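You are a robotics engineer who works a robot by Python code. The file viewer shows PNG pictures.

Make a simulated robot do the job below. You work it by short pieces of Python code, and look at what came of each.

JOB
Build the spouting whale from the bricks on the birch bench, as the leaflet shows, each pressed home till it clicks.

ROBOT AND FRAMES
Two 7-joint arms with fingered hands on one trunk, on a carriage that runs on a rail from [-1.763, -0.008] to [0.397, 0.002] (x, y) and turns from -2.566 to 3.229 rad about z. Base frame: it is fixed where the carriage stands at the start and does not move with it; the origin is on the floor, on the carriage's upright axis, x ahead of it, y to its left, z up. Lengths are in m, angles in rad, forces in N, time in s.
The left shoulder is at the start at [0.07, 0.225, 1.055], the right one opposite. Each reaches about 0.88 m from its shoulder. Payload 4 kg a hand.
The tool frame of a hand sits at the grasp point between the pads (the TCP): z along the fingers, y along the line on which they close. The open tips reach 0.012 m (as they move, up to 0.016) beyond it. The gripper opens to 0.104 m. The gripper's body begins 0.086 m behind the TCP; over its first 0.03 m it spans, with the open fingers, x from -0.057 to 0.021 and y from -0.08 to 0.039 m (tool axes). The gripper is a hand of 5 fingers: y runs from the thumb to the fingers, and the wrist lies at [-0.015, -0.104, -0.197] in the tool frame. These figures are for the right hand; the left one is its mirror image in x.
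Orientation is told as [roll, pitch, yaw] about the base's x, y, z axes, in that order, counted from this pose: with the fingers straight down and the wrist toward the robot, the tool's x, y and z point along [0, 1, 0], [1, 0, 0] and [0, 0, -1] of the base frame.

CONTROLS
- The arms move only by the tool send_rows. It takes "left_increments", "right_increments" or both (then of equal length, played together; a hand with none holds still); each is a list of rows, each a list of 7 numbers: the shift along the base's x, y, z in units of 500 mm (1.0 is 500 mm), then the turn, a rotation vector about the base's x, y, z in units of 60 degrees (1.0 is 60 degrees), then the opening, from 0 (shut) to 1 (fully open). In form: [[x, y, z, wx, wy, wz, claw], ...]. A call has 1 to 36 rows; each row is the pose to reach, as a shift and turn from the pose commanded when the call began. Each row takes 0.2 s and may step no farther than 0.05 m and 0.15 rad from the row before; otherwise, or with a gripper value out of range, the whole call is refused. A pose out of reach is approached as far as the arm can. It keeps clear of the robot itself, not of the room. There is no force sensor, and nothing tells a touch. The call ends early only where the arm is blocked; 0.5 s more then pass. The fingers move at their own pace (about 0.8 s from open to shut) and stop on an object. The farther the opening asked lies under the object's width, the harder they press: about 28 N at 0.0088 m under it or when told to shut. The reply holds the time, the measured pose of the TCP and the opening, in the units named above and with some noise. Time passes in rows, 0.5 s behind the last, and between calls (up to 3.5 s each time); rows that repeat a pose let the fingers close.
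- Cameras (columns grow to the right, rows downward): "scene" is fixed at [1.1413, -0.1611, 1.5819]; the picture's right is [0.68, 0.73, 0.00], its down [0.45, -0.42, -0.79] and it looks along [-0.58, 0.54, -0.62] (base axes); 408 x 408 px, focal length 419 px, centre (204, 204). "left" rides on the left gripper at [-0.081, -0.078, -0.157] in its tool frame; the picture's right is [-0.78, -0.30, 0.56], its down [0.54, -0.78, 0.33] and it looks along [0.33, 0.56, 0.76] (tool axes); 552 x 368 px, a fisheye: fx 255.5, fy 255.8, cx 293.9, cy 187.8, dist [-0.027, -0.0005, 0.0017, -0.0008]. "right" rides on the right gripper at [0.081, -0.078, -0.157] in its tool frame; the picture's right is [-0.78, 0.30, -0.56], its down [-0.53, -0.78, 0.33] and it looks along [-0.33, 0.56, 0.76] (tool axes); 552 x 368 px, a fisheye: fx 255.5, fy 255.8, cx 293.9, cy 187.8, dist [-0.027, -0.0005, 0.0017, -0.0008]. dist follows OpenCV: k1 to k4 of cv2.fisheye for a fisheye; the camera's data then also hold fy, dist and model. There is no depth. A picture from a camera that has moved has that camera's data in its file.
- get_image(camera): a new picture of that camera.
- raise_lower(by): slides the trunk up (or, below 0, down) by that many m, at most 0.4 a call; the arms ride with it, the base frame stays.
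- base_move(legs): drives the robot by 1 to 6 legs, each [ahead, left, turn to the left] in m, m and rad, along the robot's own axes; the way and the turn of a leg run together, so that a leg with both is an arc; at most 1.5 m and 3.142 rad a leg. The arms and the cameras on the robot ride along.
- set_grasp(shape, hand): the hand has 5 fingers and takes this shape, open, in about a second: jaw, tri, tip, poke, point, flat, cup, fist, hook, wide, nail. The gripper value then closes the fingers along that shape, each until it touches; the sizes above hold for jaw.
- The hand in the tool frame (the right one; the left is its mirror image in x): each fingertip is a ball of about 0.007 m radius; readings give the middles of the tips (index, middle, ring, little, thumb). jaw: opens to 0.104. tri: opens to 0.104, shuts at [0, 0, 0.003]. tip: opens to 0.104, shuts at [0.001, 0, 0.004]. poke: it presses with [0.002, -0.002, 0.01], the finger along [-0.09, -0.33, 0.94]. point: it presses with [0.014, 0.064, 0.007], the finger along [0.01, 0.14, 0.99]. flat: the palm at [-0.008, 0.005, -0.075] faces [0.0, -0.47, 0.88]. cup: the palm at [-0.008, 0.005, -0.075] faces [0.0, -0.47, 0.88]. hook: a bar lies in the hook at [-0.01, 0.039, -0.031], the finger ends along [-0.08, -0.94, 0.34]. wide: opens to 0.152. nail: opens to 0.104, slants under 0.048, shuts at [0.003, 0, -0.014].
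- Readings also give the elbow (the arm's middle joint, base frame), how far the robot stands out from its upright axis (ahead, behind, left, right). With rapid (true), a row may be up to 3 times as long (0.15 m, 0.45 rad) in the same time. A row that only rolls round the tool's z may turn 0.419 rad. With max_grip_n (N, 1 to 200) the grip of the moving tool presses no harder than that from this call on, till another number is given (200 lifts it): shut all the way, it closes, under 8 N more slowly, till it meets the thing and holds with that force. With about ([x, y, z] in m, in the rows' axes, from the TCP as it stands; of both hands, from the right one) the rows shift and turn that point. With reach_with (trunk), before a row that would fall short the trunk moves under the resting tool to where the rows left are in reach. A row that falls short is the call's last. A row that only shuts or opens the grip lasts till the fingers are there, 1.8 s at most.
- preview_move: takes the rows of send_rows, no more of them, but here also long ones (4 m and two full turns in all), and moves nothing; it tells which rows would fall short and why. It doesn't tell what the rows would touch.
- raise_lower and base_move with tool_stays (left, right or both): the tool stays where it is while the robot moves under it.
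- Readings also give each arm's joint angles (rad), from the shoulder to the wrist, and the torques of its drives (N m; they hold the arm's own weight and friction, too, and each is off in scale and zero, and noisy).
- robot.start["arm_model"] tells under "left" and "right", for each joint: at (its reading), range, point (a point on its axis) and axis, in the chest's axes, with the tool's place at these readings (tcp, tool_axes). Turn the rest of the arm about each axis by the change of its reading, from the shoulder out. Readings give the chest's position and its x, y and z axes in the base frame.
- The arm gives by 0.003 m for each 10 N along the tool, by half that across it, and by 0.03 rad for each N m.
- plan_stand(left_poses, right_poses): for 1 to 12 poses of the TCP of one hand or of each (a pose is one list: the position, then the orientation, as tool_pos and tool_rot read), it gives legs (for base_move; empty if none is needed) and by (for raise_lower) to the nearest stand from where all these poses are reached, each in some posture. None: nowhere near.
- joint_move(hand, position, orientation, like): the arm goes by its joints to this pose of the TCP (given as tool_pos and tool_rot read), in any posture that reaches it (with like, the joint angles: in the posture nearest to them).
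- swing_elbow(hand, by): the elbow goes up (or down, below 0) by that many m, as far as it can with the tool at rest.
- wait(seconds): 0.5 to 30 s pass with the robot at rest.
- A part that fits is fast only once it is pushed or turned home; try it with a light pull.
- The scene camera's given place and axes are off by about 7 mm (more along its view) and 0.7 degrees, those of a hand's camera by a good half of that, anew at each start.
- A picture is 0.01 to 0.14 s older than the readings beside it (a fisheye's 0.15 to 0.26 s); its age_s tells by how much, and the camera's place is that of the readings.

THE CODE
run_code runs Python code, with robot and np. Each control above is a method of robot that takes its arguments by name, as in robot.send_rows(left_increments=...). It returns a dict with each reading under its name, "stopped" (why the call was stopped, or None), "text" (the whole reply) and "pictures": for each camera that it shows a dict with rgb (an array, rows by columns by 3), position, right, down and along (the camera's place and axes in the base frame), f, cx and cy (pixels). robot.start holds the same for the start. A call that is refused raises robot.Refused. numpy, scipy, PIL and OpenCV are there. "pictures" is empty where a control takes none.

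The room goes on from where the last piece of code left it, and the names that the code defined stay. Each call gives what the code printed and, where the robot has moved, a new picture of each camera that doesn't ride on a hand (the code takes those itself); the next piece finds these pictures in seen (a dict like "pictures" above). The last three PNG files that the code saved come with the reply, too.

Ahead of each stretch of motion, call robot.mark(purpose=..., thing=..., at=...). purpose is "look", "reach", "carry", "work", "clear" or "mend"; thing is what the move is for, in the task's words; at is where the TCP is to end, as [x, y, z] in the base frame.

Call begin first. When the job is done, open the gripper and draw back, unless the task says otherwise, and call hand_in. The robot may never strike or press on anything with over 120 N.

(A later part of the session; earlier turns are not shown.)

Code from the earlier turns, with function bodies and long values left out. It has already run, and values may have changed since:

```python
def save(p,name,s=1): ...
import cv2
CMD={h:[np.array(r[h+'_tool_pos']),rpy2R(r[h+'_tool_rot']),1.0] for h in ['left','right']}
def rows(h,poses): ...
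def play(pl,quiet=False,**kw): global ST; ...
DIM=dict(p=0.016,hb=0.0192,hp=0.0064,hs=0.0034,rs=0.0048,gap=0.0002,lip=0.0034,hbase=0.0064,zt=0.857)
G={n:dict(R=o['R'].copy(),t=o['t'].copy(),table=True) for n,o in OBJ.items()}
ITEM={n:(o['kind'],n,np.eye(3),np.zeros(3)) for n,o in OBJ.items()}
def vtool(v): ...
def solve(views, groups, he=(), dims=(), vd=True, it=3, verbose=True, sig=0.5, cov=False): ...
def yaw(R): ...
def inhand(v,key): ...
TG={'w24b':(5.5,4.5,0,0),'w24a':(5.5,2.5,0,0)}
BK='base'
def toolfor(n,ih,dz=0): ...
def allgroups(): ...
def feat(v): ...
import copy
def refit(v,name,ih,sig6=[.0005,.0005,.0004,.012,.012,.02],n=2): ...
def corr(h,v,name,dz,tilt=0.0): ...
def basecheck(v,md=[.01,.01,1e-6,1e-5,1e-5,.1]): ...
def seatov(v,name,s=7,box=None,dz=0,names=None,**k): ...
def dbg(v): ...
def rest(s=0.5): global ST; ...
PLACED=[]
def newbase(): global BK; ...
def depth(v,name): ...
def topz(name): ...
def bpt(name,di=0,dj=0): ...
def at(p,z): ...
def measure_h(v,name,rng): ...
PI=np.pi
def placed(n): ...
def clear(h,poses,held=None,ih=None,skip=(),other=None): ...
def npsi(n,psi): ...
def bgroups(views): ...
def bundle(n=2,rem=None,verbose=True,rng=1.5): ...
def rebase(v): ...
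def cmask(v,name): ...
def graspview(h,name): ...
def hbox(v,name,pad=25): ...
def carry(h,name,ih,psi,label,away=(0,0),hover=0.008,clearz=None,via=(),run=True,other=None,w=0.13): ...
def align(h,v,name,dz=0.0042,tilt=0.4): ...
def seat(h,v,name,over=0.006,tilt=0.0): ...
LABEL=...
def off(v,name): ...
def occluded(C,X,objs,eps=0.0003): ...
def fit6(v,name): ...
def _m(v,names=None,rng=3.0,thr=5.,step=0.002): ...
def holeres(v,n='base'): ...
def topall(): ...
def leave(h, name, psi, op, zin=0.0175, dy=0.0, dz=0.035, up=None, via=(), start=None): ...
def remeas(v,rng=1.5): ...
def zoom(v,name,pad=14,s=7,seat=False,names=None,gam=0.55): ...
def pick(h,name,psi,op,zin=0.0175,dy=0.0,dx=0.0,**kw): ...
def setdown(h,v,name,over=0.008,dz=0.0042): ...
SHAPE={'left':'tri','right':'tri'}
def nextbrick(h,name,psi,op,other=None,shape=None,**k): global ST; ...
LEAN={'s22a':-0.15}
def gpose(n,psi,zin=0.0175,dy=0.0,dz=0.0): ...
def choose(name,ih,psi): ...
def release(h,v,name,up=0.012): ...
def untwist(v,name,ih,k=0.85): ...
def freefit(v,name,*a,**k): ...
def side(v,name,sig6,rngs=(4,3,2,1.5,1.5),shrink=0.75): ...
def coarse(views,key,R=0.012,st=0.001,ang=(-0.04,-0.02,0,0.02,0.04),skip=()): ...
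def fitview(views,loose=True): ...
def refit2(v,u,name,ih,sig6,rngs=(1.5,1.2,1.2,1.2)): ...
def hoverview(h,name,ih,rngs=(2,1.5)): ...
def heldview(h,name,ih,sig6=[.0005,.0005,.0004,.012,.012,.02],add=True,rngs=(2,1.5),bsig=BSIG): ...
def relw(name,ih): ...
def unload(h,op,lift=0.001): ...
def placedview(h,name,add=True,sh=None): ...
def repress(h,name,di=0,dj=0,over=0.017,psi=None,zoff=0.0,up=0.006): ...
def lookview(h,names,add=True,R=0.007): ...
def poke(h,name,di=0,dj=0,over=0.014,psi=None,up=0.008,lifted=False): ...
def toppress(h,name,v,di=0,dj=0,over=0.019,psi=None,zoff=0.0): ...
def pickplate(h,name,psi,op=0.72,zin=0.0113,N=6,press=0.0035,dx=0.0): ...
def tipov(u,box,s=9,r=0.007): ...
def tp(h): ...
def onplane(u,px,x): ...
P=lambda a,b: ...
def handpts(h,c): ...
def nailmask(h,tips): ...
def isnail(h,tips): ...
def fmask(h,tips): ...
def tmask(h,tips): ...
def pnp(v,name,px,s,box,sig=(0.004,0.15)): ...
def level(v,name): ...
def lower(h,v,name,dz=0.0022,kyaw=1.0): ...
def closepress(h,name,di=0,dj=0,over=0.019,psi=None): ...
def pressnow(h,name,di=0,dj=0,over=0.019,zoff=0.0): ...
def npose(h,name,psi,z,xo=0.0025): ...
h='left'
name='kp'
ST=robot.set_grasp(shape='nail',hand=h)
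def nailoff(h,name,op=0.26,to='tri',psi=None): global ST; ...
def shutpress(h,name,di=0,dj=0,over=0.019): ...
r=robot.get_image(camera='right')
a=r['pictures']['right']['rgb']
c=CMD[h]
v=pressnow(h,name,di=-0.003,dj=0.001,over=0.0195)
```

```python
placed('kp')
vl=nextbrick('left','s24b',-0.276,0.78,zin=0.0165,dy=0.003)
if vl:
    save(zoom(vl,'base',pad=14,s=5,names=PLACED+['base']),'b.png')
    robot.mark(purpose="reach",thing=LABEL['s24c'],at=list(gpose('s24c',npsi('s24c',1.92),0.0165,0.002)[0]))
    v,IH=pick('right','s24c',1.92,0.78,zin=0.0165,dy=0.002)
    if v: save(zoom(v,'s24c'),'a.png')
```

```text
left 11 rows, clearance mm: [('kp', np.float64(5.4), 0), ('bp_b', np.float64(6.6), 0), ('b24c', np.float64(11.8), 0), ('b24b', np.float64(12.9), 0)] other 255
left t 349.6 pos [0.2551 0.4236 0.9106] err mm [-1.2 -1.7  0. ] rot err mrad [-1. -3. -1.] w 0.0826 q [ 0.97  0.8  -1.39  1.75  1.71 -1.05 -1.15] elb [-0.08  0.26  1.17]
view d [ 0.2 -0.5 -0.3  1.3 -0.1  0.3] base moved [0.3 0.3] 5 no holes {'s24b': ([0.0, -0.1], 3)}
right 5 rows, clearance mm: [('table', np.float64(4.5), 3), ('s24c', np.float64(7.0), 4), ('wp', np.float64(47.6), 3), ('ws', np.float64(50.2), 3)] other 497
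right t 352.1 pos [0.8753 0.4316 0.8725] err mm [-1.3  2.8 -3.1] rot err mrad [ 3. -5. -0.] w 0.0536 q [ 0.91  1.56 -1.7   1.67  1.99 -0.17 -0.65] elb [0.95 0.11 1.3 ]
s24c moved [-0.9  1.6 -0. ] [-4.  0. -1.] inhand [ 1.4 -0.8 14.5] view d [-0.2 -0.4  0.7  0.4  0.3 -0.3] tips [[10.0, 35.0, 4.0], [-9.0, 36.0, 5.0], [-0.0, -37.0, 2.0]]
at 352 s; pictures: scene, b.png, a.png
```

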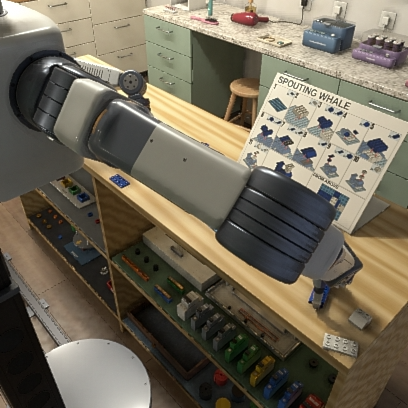

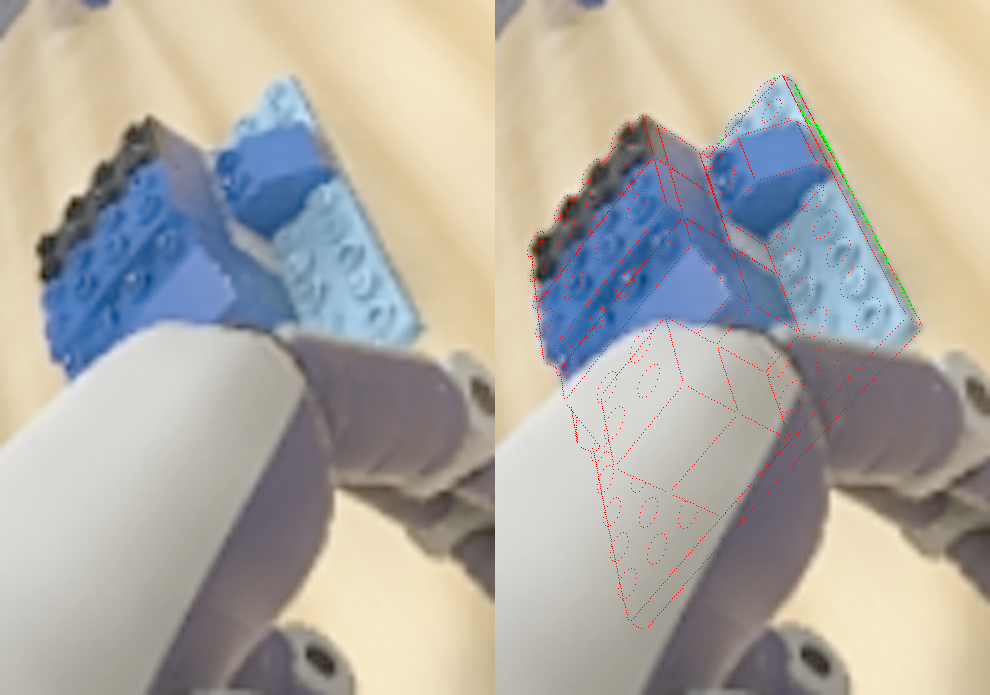

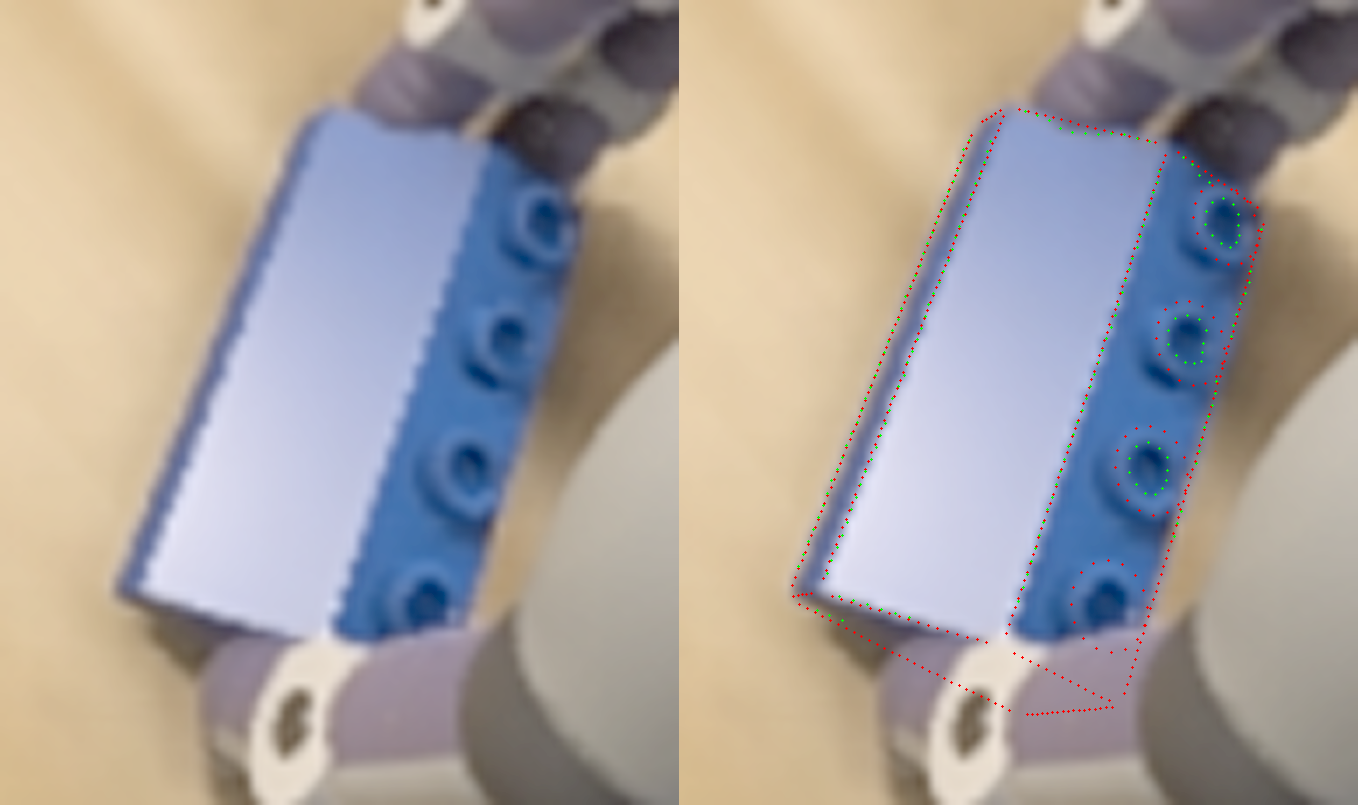

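```python
v=carry('right','s24c',IH,1.45,LABEL['s24c'],clearz=0.074)
if v: save(zoom(v,'s24c',pad=30,s=5,names=PLACED+['s24c','base']),'a.png')
```

```text
right 15 rows, clearance mm: [('bp_b', np.float64(3.6), 13), ('kp', np.float64(3.6), 13), ('table', np.float64(5.6), 0), ('b24b', np.float64(10.0), 13)] other 118
right t 355.9 pos [0.5194 0.4731 0.9356] err mm [-0.1  0.1  2.8] rot err mrad [-3.  2.  5.] w 0.0507 q [ 1.    0.8  -1.56  2.15  0.36 -1.45  1.59] elb [0.83 0.3  1.18]
   coarse base_355.9 [-3.  0.] -0.015
   base moved [-2.8  0. ] -7 16 holes mean [-0.23 -0.01] rms 0.38 | held 3 holes mean [-0.44 -0.26] rms 0.57
s24c off i,j,z mm [ 2.26 -0.44  9.33] rot mrad [-3.  7. 28.] sd [ 0.4  0.5  0.4 10.7 12.1  7.8] view d [-0.5 -0.4 -0.8  0.3  0.5  0.4] inhand [ 0.9 -0.6 14.4]
   torques [12.55, 4.6, 5.43, 3.14, -0.69, -0.15, 0.04] vis-cmd [-1.2 -0.8  1.3] [-2.  3.  6.]
at 356 s; pictures: scene, a.png
```

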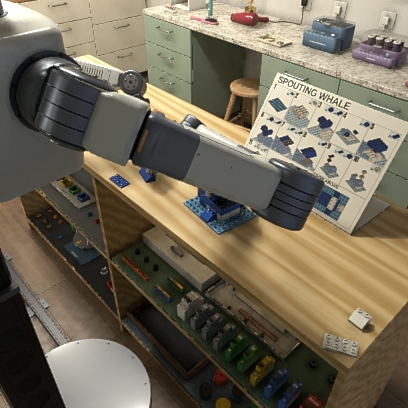

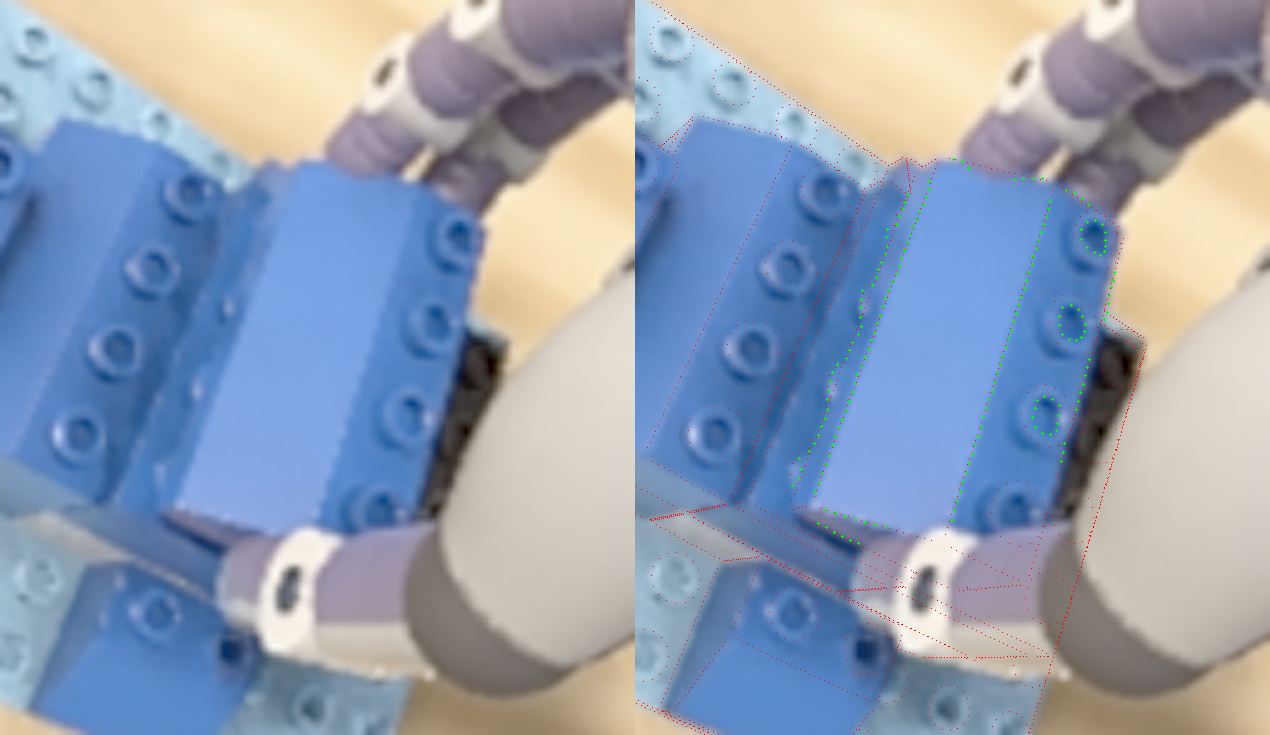

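```python
v,ok=setdown('right',v,'s24c',over=0.006)
print(ok)
save(zoom(v,'s24c',pad=30,s=5,names=PLACED+['s24c','base']),'a.png')
```

```text
base moved [ 0.7 -0.1] 1 16 holes mean [-0.32  0.03] rms 0.41 | held 3 holes mean [-0.39 -0.28] rms 0.50
s24c off i,j,z mm [-1.28 -0.79  4.13] rot mrad [ -2.  13. -14.] sd [ 0.4  0.4  0.4 10.7 12.5  8. ] view d [-0.4 -0.1  0.5  0.8 -0.1  1.9] inhand [ 1.3 -0.6 14.4]
   torques [11.91, 4.13, 5.0, 2.97, -0.55, -0.13, 0.07] vis-cmd [-0.2 -0.8 -0.1] [ 0.  3. -5.]
   base moved [0.2 0.4] -2 17 holes mean [-0.3   0.06] rms 0.44 | held 3 holes mean [-0.49 -0.18] rms 0.54
s24c off i,j,z mm [ 0.19 -0.14  3.71] rot mrad [-1.  4.  1.] sd [ 0.4  0.4  0.4 10.7 12.6  8.2] view d [-0.2  0.2 -0.2 -0.1  0.2  0.3] inhand [ 1.5 -0.6 14.5]
   torques [12.2, 4.07, 5.08, 2.65, -0.66, -0.24, 0.07] vis-cmd [ 0.5  0.2 -0.4] [-2. -7.  3.]
right t 360.0 pos [0.5186 0.474  0.9273] err mm [1.2 0.9 8.5] rot err mrad [ 6.  3. -2.] w 0.0507 q [ 0.98  0.78 -1.56  2.12  0.34 -1.46  1.6 ] elb [0.83 0.3  1.17]
   base moved [-0.2  0. ] 0 17 holes mean [-0.29  0.04] rms 0.43 | held 3 holes mean [-0.43 -0.32] rms 0.56
s24c off i,j,z mm [0.3  0.17 2.64] rot mrad [ 5. 13. -1.] sd [ 0.6  0.5  0.8 15.3 19.2  9. ] view d [-0.5 -0.3 -0.3 -1.2 -0.   0.5] inhand [ 1.  -1.1 14. ]
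   torques [8.07, 3.1, 1.82, 0.68, 0.35, 0.09, -0.01] vis-cmd [-0.2  0.6  8.1] [ 5.  3. -1.]
   depth: centre 2.96 corners {(-16, 32): 3.5, (16, 32): 2.7, (-16, -32): 3.2, (16, -32): 2.5} sd [ 0.3  8.6 11.5]
True
at 360 s; pictures: scene, a.png
```

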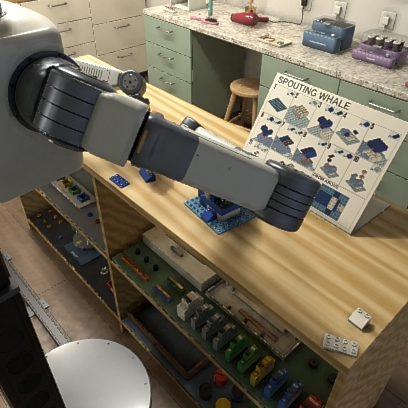

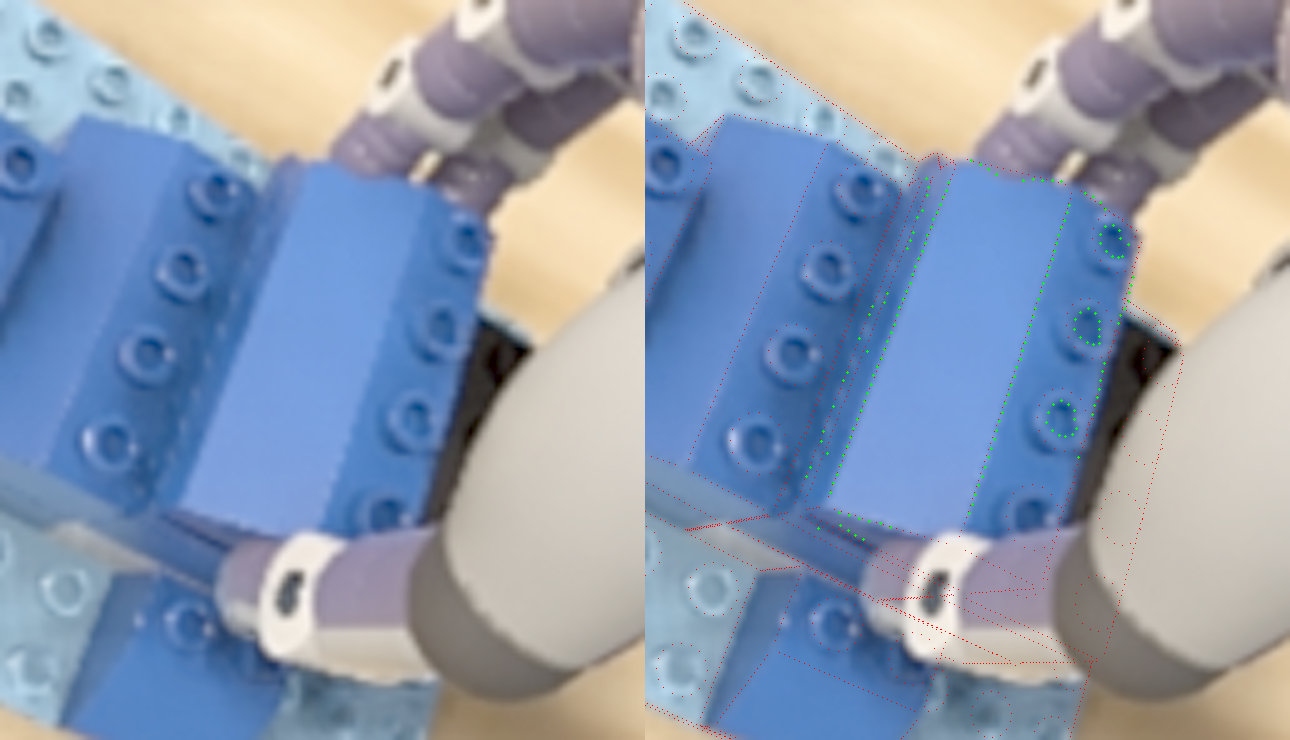

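```python
v=toppress('right','s24c',v,di=0.005,over=0.020,psi=yaw(G[BK]['R'])+PI)
save(zoom(v,'s24c',pad=20,s=7,seat=True,names=PLACED+['s24c']),'a.png')
u=side(v,'s24c',[.002,.002,.003,.05,.05,.05],rngs=(2,1.5,1.5)); save(zoom(u,'s24c',pad=12,s=10,seat=True),'b.png')
```

```text
right t 366.7 pos [0.5214 0.4743 0.9391] err mm [ 0.5  2.1 14.2] rot err mrad [10. 11. -7.] w 0.0 q [ 1.32  0.94 -1.79  1.82  1.76 -0.65 -0.76] elb [0.86 0.3  1.25]
   tips [[9.0, 5.0, 3.0], [-8.0, 5.0, 3.0], [2.0, 0.0, 1.0]] force ~47 N
   coarse base_366.7 [4. 1.] 0
   base moved [3.3 0.3] -2 12 holes mean [ 0.14 -0.21] rms 0.40
s24c off i,j,z mm [-0.01  0.01 -0.14] rot mrad [-0. -6.  3.] sd [ 1.   1.4  1.9 32.4 16.6 13.3] view d [-0.7  0.1  0.6  0.4  0.2 -1. ] inhand [ 1.2 -0.  29.9]
   depth: centre -0.25 corners {(-16, 32): -0.4, (16, 32): -0.2, (-16, -32): -0.3, (16, -32): -0.1} sd [ 0.6 12.6  9.3]
   torques [2.63, 1.8, -2.72, -1.86, -1.14, -1.05, -0.31] vis-cmd [-1.2  1.8 15.2] [10. 11. -7.]
s24c off i,j,z mm [-0.01 -0.   -0.29] rot mrad [-3. -8.  3.] sd [ 0.6  0.6  0.6 20.4 14.8 10.1] view d [-0.7  0.1  0.6  0.4  0.3 -1.1] inhand [ 1.2 -0.  30. ]
at 367 s; pictures: scene, a.png, b.png
```

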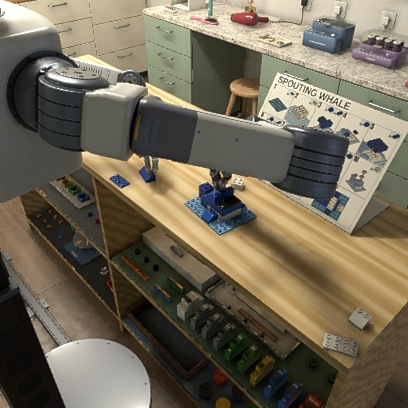

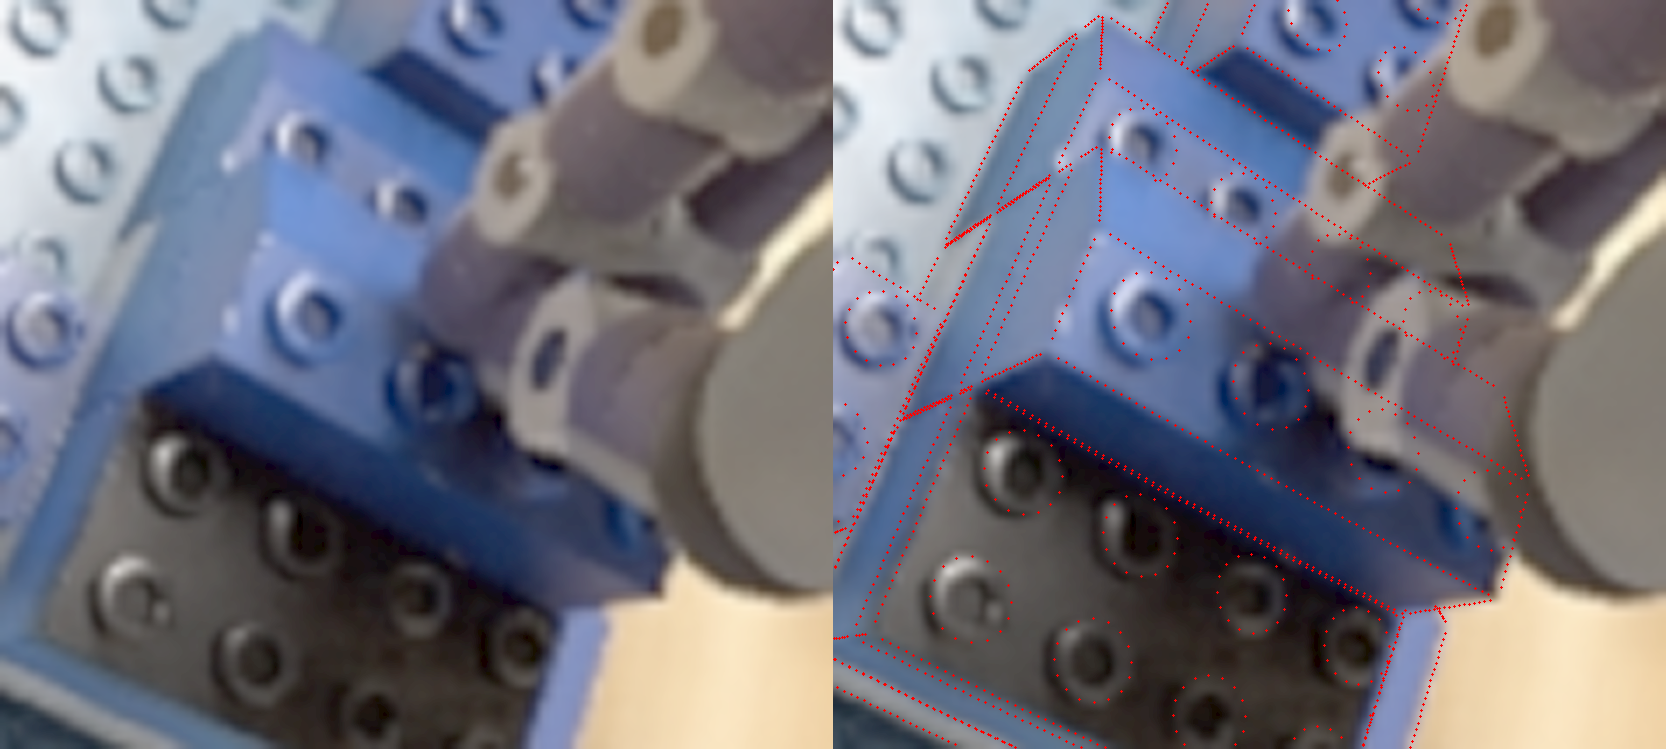

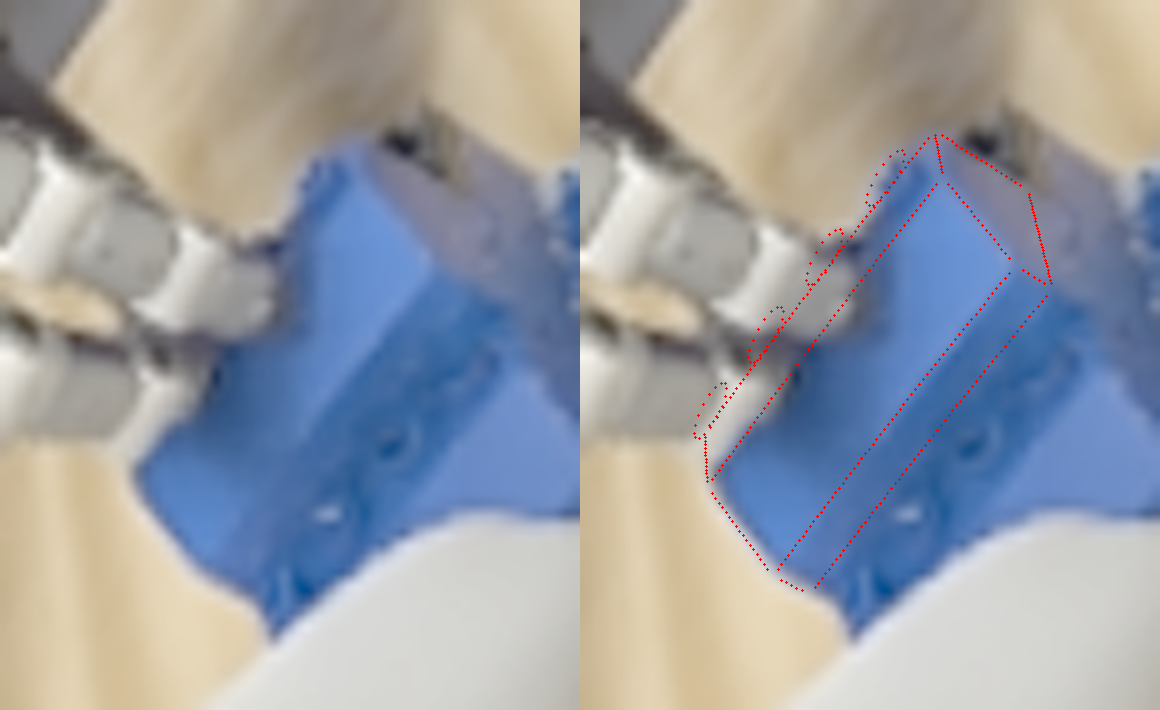

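```python
placed('s24c')
svI=dict(ITEM); svP=list(PLACED); svC=copy.deepcopy(CMD); svS=dict(SHAPE); svT=dict(TG)
for n in ['s24b','b22c','bp_a','w22b','w22a']: placed(n)
SHAPE['right']='tip'
for lean in (0,0.12,0.2):
    LEAN['ws']=lean
    p,R=gpose('ws',npsi('ws',-0.05),0.0175,0.0); g=G['ws']; ih=(R.T@(g['t']-p),R.T@g['R'])
    choose('ws',ih,1.45); pp,Rp=toolfor('ws',ih); CMD['right']=[pp+[0,0,0.03],Rp,0.26]
    print(lean); clear('right',[(pp+[0,0,d],Rp,0.26) for d in (0.02,0.01,0.0)],held=None,skip=['ws'])
    CMD['right']=copy.deepcopy(svC['right'])
ITEM.clear(); ITEM.update(svI); PLACED[:]=svP; SHAPE.update(svS); TG.update(svT)
LEAN['ws']=0.15
pl=leave('right','ws',-0.05,0.5); print(len(pl)); print(robot.preview_move(right_increments=rows('right',pl[:36]))['text'])
```

```text
0
right 3 rows, clearance mm: [('base', np.float64(1.1), 2), ('s24b', np.float64(3.1), 2), ('kp', np.float64(5.4), 2), ('b24c', np.float64(5.7), 2)] other 167
0.12
right 3 rows, clearance mm: [('base', np.float64(1.1), 2), ('w24a', np.float64(8.3), 2), ('b24c', np.float64(8.3), 1), ('kp', np.float64(8.3), 0)] other 188
0.2
right 3 rows, clearance mm: [('base', np.float64(1.1), 2), ('w24a', np.float64(8.3), 2), ('b24c', np.float64(8.3), 1), ('kp', np.float64(8.3), 0)] other 202
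31
every row is in reach
right fingertips at the last pose, as now bent (base frame): [[0.978, 0.441, 0.909], [0.976, 0.424, 0.907], [0.964, 0.398, 0.969], [0.963, 0.386, 0.972], [0.973, 0.433, 0.911]]
at 367 s; pictures: scene
```

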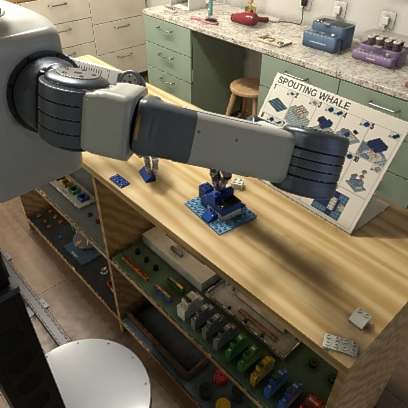

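```python
LEAN['ws']=0.12
vr=nextbrick('right','ws',-0.05,0.9,shape='tip')
if vr:
    save(vr['pic']['rgb'],'b.png')
    vl=lookview('left',['s24b'],add=False); save(zoom(vl,'base',pad=14,s=4,names=PLACED+['base']),'c.png')
    robot.mark(purpose="reach",thing=LABEL['s24b'],at=list(gpose('s24b',npsi('s24b',-0.276),0.0165,0.003)[0]))
    v,IH=pick('left','s24b',-0.276,0.78,zin=0.016,dy=0.003)
    if v: save(zoom(v,'s24b'),'a.png')
```

```text
right 29 rows, clearance mm: [('s24c', np.float64(1.7), 0), ('bp_b', np.float64(20.9), 0), ('kp', np.float64(22.2), 0), ('b24b', np.float64(27.3), 0)] other 175
[[0.0008, 0.0586, 0.0019], [-0.0093, -0.0039, -0.0428], [-0.0239, -0.0076, -0.0566], [-0.0366, -0.008, -0.0623], [0.0, -0.0588, 0.0017]]
right t 374.0 pos [0.9751 0.433  0.9115] err mm [ 4.1  1.9 -0. ] rot err mrad [ 2.  2. -7.] w 0.0971 q [ 1.04  1.46 -1.64  1.73  0.73 -1.26  2.33] elb [0.95 0.14 1.28]
view d [-0.1 -0.   0.7 -0.1  0.   0. ] base moved [0. 0.] 0 no holes {'ws': ([0.3, 0.1], -1)}
view d [ 0.3 -0.5  0.5  1.  -0.5  1.2] base moved [ 0.  -0.1] 3 no holes {'s24b': ([-0.0, 0.0], -1)}
left 5 rows, clearance mm: [('table', np.float64(4.0), 4), ('s24b', np.float64(6.6), 4), ('bp_a', np.float64(55.2), 4), ('base', np.float64(118.3), 4)] other 516
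left t 377.1 pos [0.2548 0.4292 0.8752] err mm [-1.6  4.   0.1] rot err mrad [-1. -2. -4.] w 0.06 q [ 0.92  0.76 -1.4   1.66  1.7  -1.02 -1.22] elb [-0.07  0.26  1.16]
s24b moved [-0.9  0.1  0. ] [-1. -0. 20.] inhand [-6.7 -0.6 16.1] view d [ 1.3 -0.6 -0.5  0.5  0.4 -0.1] tips [[-9.0, 34.0, 4.0], [9.0, 34.0, 4.0], [0.0, -40.0, 2.0]]
at 377 s; pictures: scene, b.png, c.png, a.png
```

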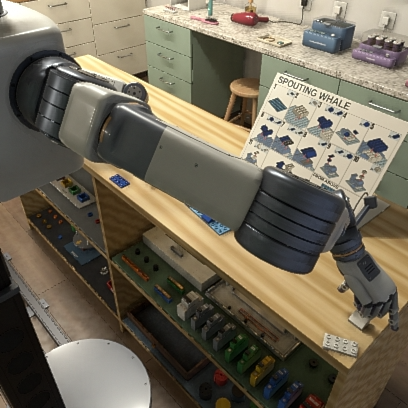

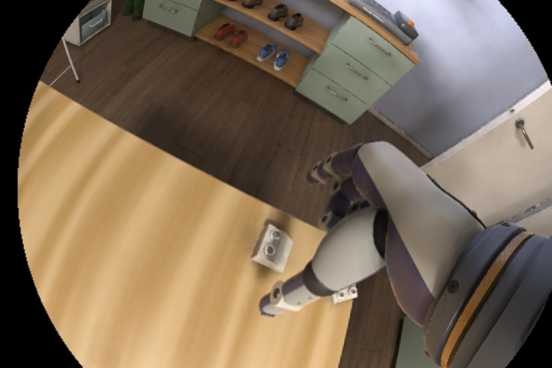

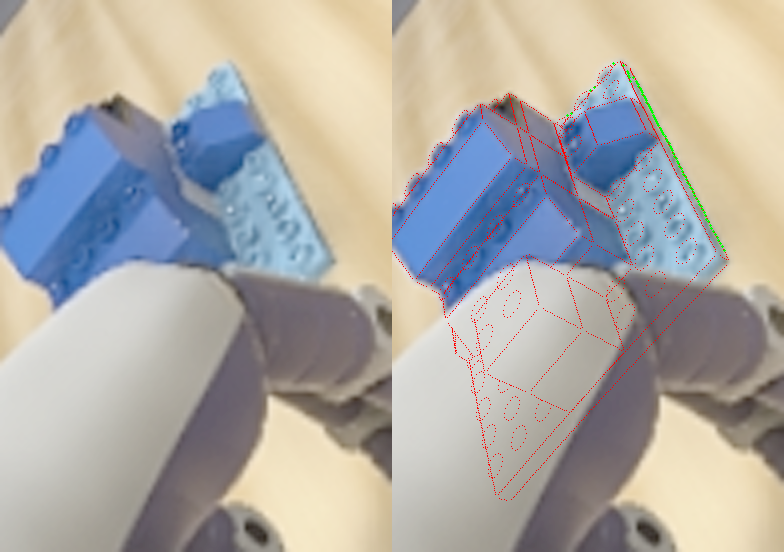

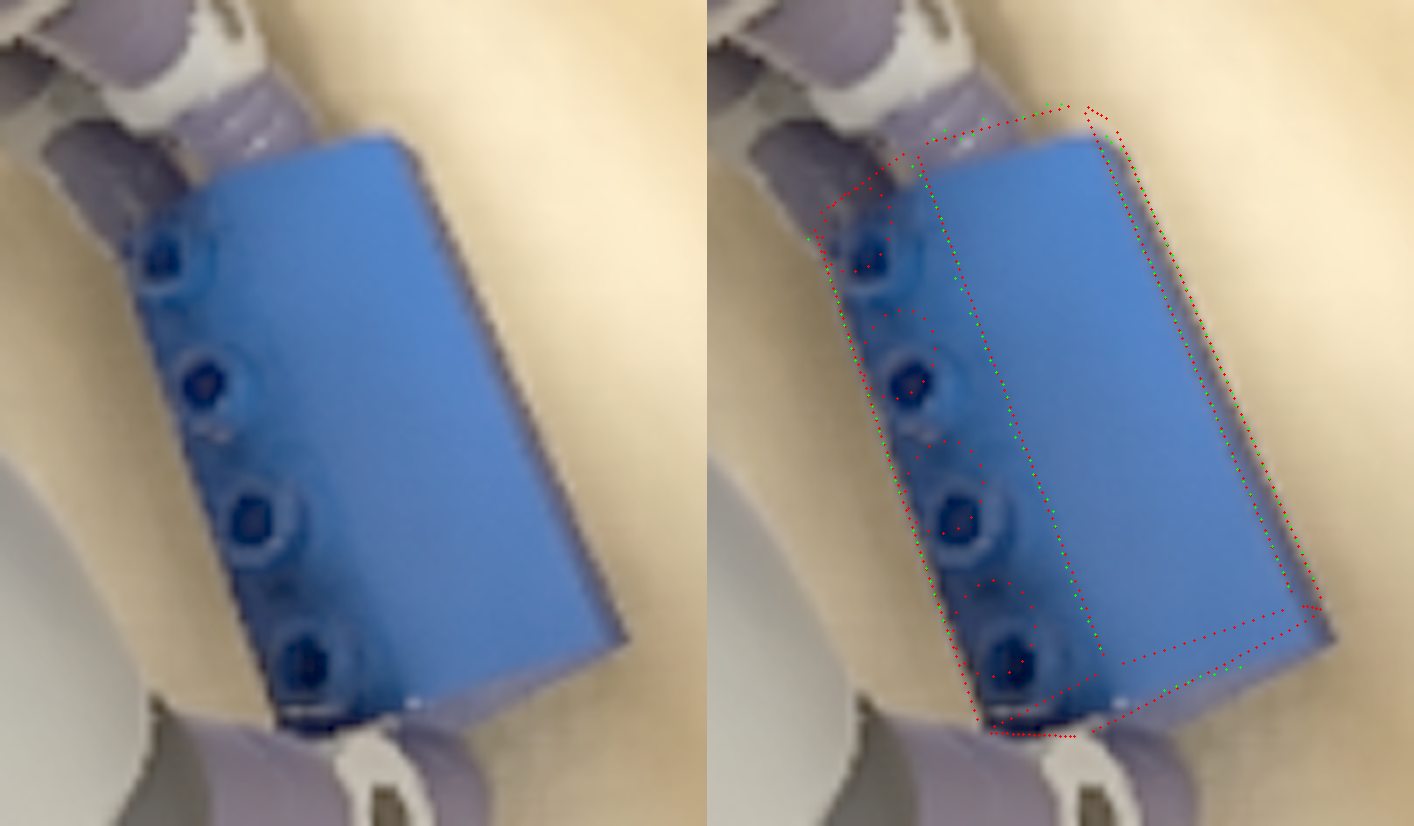

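```python
h='left'; name='s24b'
key=v['key']; G[key]['t']=G[key]['t']+vtool(v)[1]@np.array([0,-0.0032,0]); G[key]['t0']=G[key]['t'].copy()
for rng in (2,1.5,1.5):
    remeas(v,rng); solve([v],{key:[.005,.005,.0002,.008,.008,.1]},sig=max(0.5,rng/2),verbose=False)
IH=inhand(v,key); print(np.round(IH[0]*1000,1))
c=CMD[h]; d=c[1]@np.array([IH[0][0]+0.0022,IH[0][1]+0.001,0]); print(np.round(d*1000,1))
robot.mark(purpose="mend",thing=LABEL[name],at=list(c[0]+d))
play({h:[(c[0],c[1],0.72),(c[0]+d,c[1],0.72),(c[0]+d,c[1],0.72),(c[0]+d,c[1],0.0)]}); rest(); tp(h)
v,IH=graspview(h,name); rebase(v); save(zoom(v,name),'a.png')
```

```text
[-6.8 -4.5 16.2]
[-4.6 -3.5 -0. ]
left t 379.7 pos [0.2516 0.4251 0.876 ] err mm [ 0.1 -0.4  0.8] rot err mrad [-1. -1.  0.] w 0.0582 q [ 0.91  0.78 -1.4   1.67  1.7  -1.02 -1.23] elb [-0.07  0.26  1.16]
  t 380.2 w 0.0521 [[-9.6, 34.6, 4.1], [9.0, 33.4, 4.1], [0.1, -38.3, 3.4]] z 0.8760
s24b moved [-2.   0.2 -0. ] [1. 1. 0.] inhand [-1.5 -2.9 15.8] view d [-0.3 -0.4 -1.2  1.   0.3 -0.2] tips [[-10.0, 35.0, 4.0], [9.0, 33.0, 4.0], [0.0, -38.0, 3.0]]
at 380 s; pictures: scene, a.png
```

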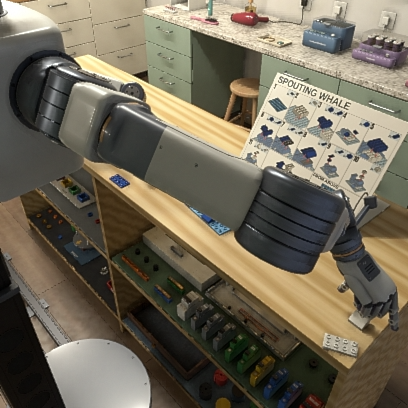

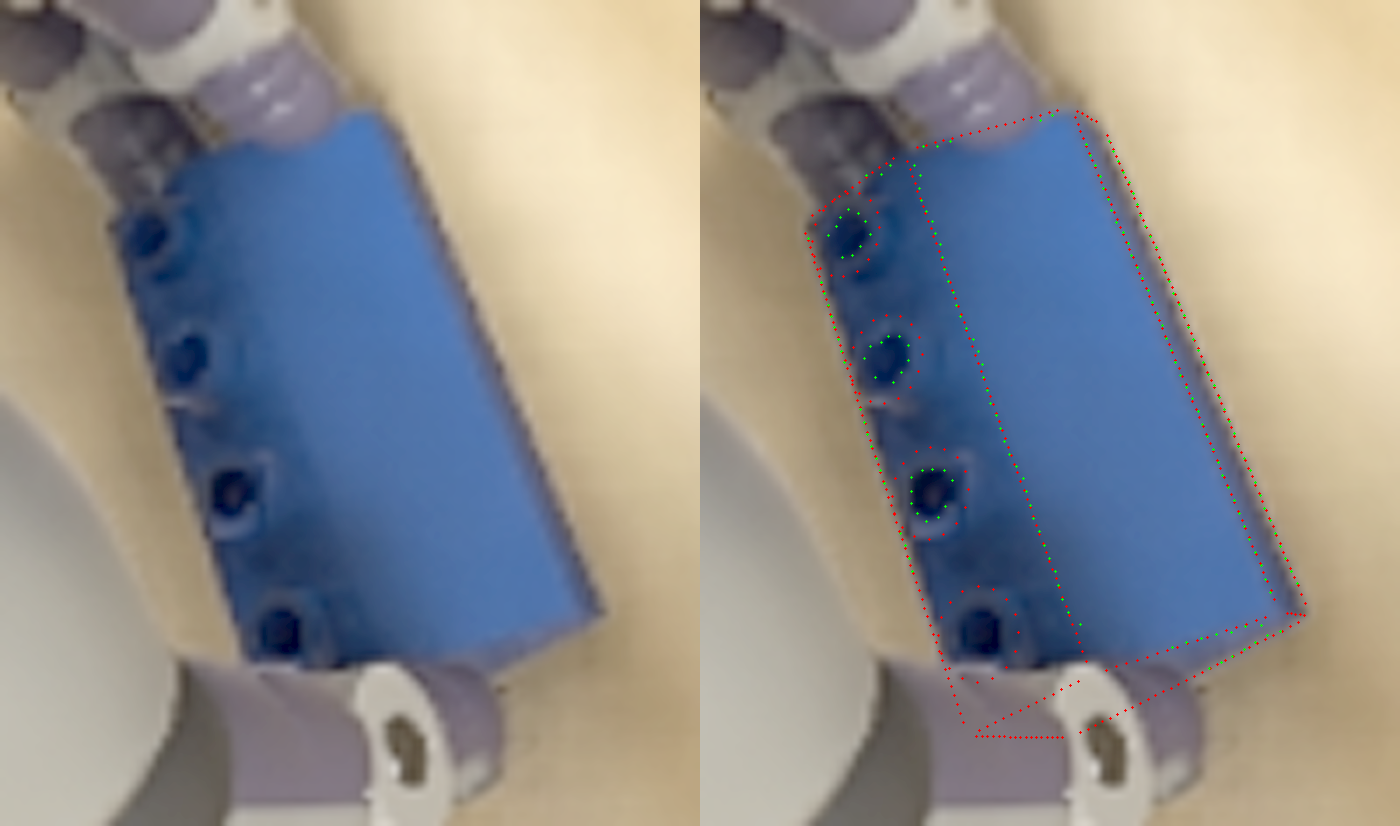

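```python
v=carry('left','s24b',IH,1.45,LABEL['s24b'],away=(0.005,0),clearz=0.088,via=[((0.33,0.44,DIM['zt']+0.088+0.016),0.35)])
if v: save(zoom(v,'s24b',pad=30,s=5,names=PLACED+['s24b','base']),'a.png')
```

```text
left 20 rows, clearance mm: [('kp', np.float64(3.6), 18), ('s24c', np.float64(5.3), 16), ('bp_b', np.float64(6.5), 18), ('table', np.float64(7.0), 0)] other 155
left t 385.1 pos [0.5546 0.4726 0.9372] err mm [-0.4  0.9  3.1] rot err mrad [-3.  1.  8.] w 0.05 q [ 0.94 -0.11 -1.49  1.5   0.3  -1.53  1.37] elb [0.2  0.34 1.12]
   base moved [-0.   0.1] -1 16 holes mean [-0.11  0.21] rms 0.32 | held 2 holes mean [0.43 0.29] rms 0.53
s24b off i,j,z mm [ 4.42  1.25 10.41] rot mrad [-5.  1.  5.] sd [ 0.6  0.6  0.4 12.7 13.2 10.6] view d [-0.1  0.3 -0.5 -1.1 -2.1  0.3] inhand [-1.2 -2.9 16. ]
   torques [15.02, -6.38, 6.15, 4.74, -0.68, 0.16, 0.08] vis-cmd [-0.1  1.4  2.6] [-3. -2.  8.]
   (loaded? not rebased)
at 385 s; pictures: scene, a.png
```

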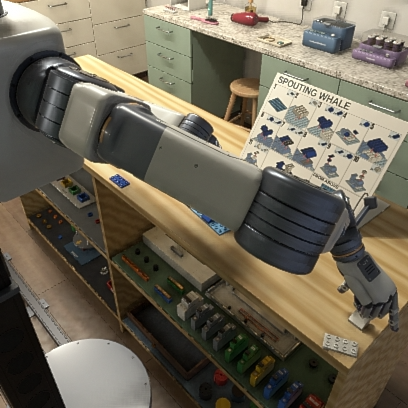

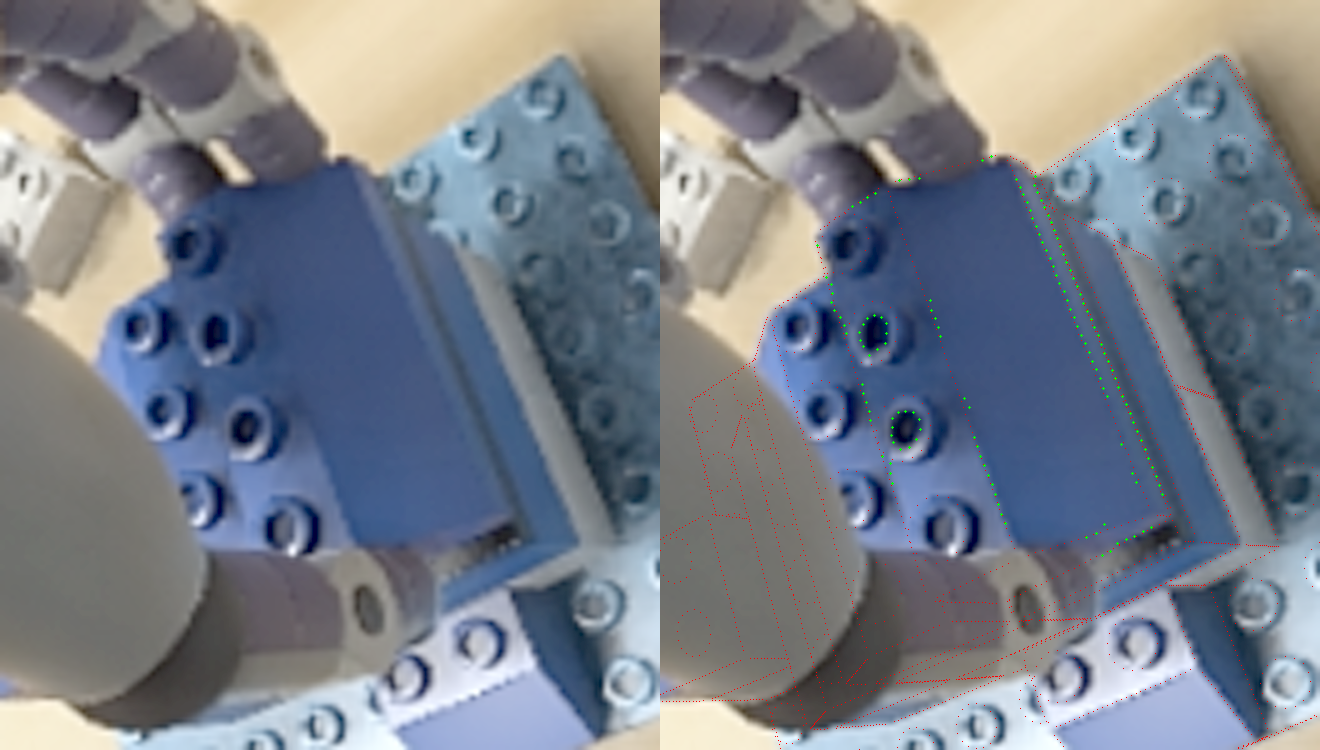

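```python
rebase(v)
v,ok=setdown('left',v,'s24b',over=0.006)
print(ok)
save(zoom(v,'s24b',pad=30,s=5,names=PLACED+['s24b','base']),'a.png')
```

```text
base moved [ 0.2 -0.4] -1 17 holes mean [-0.05  0.21] rms 0.42 | held 3 holes mean [0.35 0.33] rms 0.55
s24b off i,j,z mm [ 0.34 -0.64  4.32] rot mrad [-1.  5. -1.] sd [ 0.6  0.5  0.4 12.4 12.8  8.6] view d [-0.3  0.3  0.1 -2.  -1.6  0.1] inhand [-0.9 -2.7 16.1]
   torques [14.12, -5.72, 5.53, 4.77, -0.37, 0.14, 0.1] vis-cmd [ 0.7 -1.3  0.2] [ 0.  1. -3.]
left t 387.9 pos [0.5514 0.4711 0.9282] err mm [ 0.8 -0.6  7.8] rot err mrad [ 6. -5. -0.] w 0.0501 q [ 0.92 -0.09 -1.5   1.5   0.28 -1.5   1.37] elb [0.2  0.33 1.11]
   base moved [ 0.4 -0.2] -2 16 holes mean [-0.09  0.26] rms 0.38 | held 2 holes mean [0.12 0.35] rms 0.38
s24b off i,j,z mm [-0.49  0.42  2.26] rot mrad [14. -3. -4.] sd [ 0.6  0.6  0.8 18.6 20.1  9.9] view d [ 0.4  0.7  0.4 -1.5 -1.8  0.1] inhand [-0.3 -2.8 16. ]
   torques [7.87, -2.34, 1.07, 0.8, 0.82, -0.11, -0.09] vis-cmd [0.5 0.1 8.2] [ 4. -6. -0.]
   depth: centre 3.32 corners {(16, -32): 3.2, (-16, -32): 3.1, (16, 32): 3.5, (-16, 32): 3.4} sd [ 0.4 10.4 17.2]
True
at 388 s; pictures: scene, a.png
```

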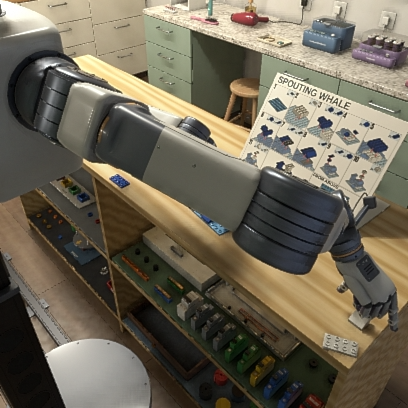

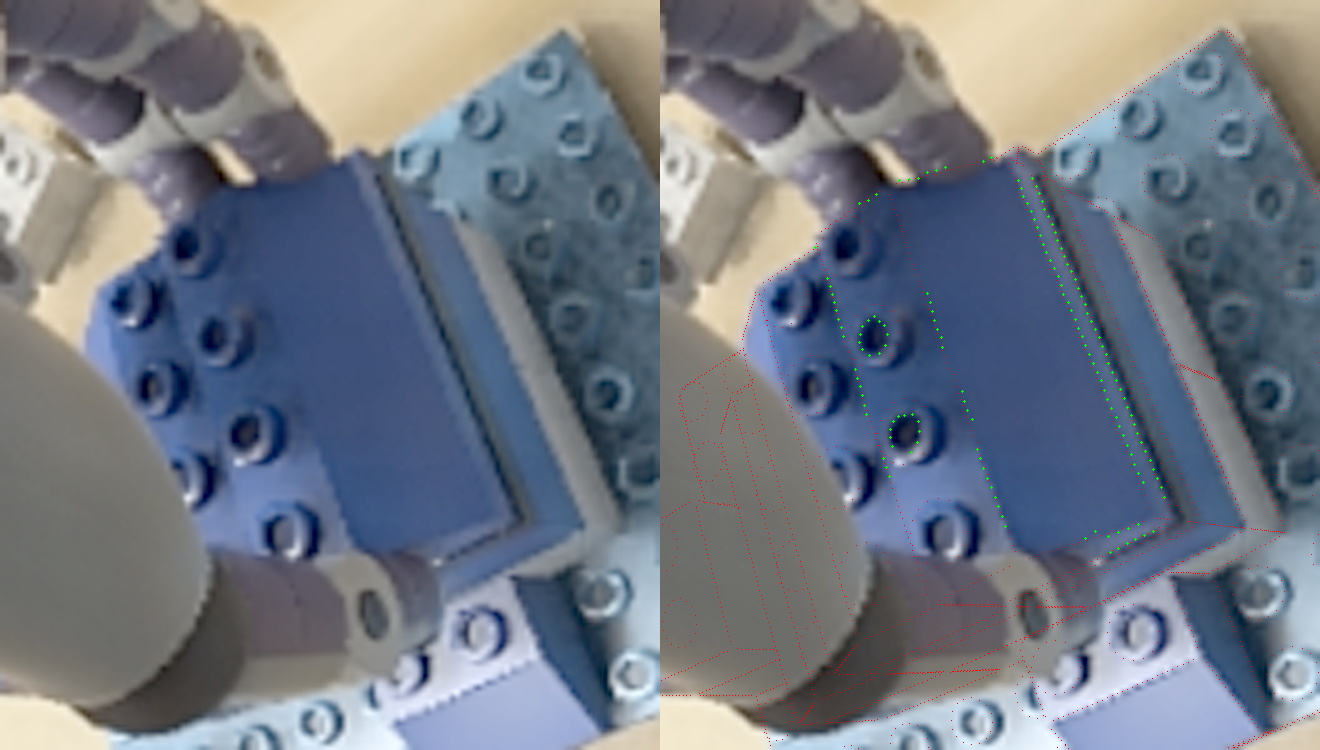

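```python
v=toppress('left','s24b',v,di=-0.0065,dj=0.001,over=0.019,psi=yaw(G[BK]['R']))
save(zoom(v,'s24b',pad=20,s=7,seat=True,names=PLACED+['s24b']),'a.png')
```

```text
left t 394.5 pos [0.5453 0.4719 0.9444] err mm [ 0.   1.5 18.5] rot err mrad [  8. -14.   2.] w 0.0 q [ 1.17  0.06 -1.56  1.31  1.53 -0.88 -0.6 ] elb [0.15 0.38 1.18]
   tips [[-9.0, 5.0, 3.0], [9.0, -4.0, 0.0], [-2.0, 1.0, -0.0]] force ~62 N
   base moved [0.2 0.4] -1 18 holes mean [0.24 0.2 ] rms 0.39
s24b off i,j,z mm [-0.01  0.27 -0.65] rot mrad [-1. 19.  9.] sd [ 1.6  1.4  2.5 43.3 28.  29.8] view d [ 0.4 -0.7 -0.3 -0.9  0.6  0.3] inhand [-1.4  5.9 33.4]
   depth: centre 1.90 corners {(16, -32): 1.3, (-16, -32): 1.4, (16, 32): 2.4, (-16, 32): 2.5} sd [ 0.8 15.4 15.6]
   torques [2.31, -2.39, -5.81, 0.01, -0.62, -1.2, -0.05] vis-cmd [ 0.5  0.7 17.2] [  8. -14.   2.]
at 394 s; pictures: scene, a.png
```

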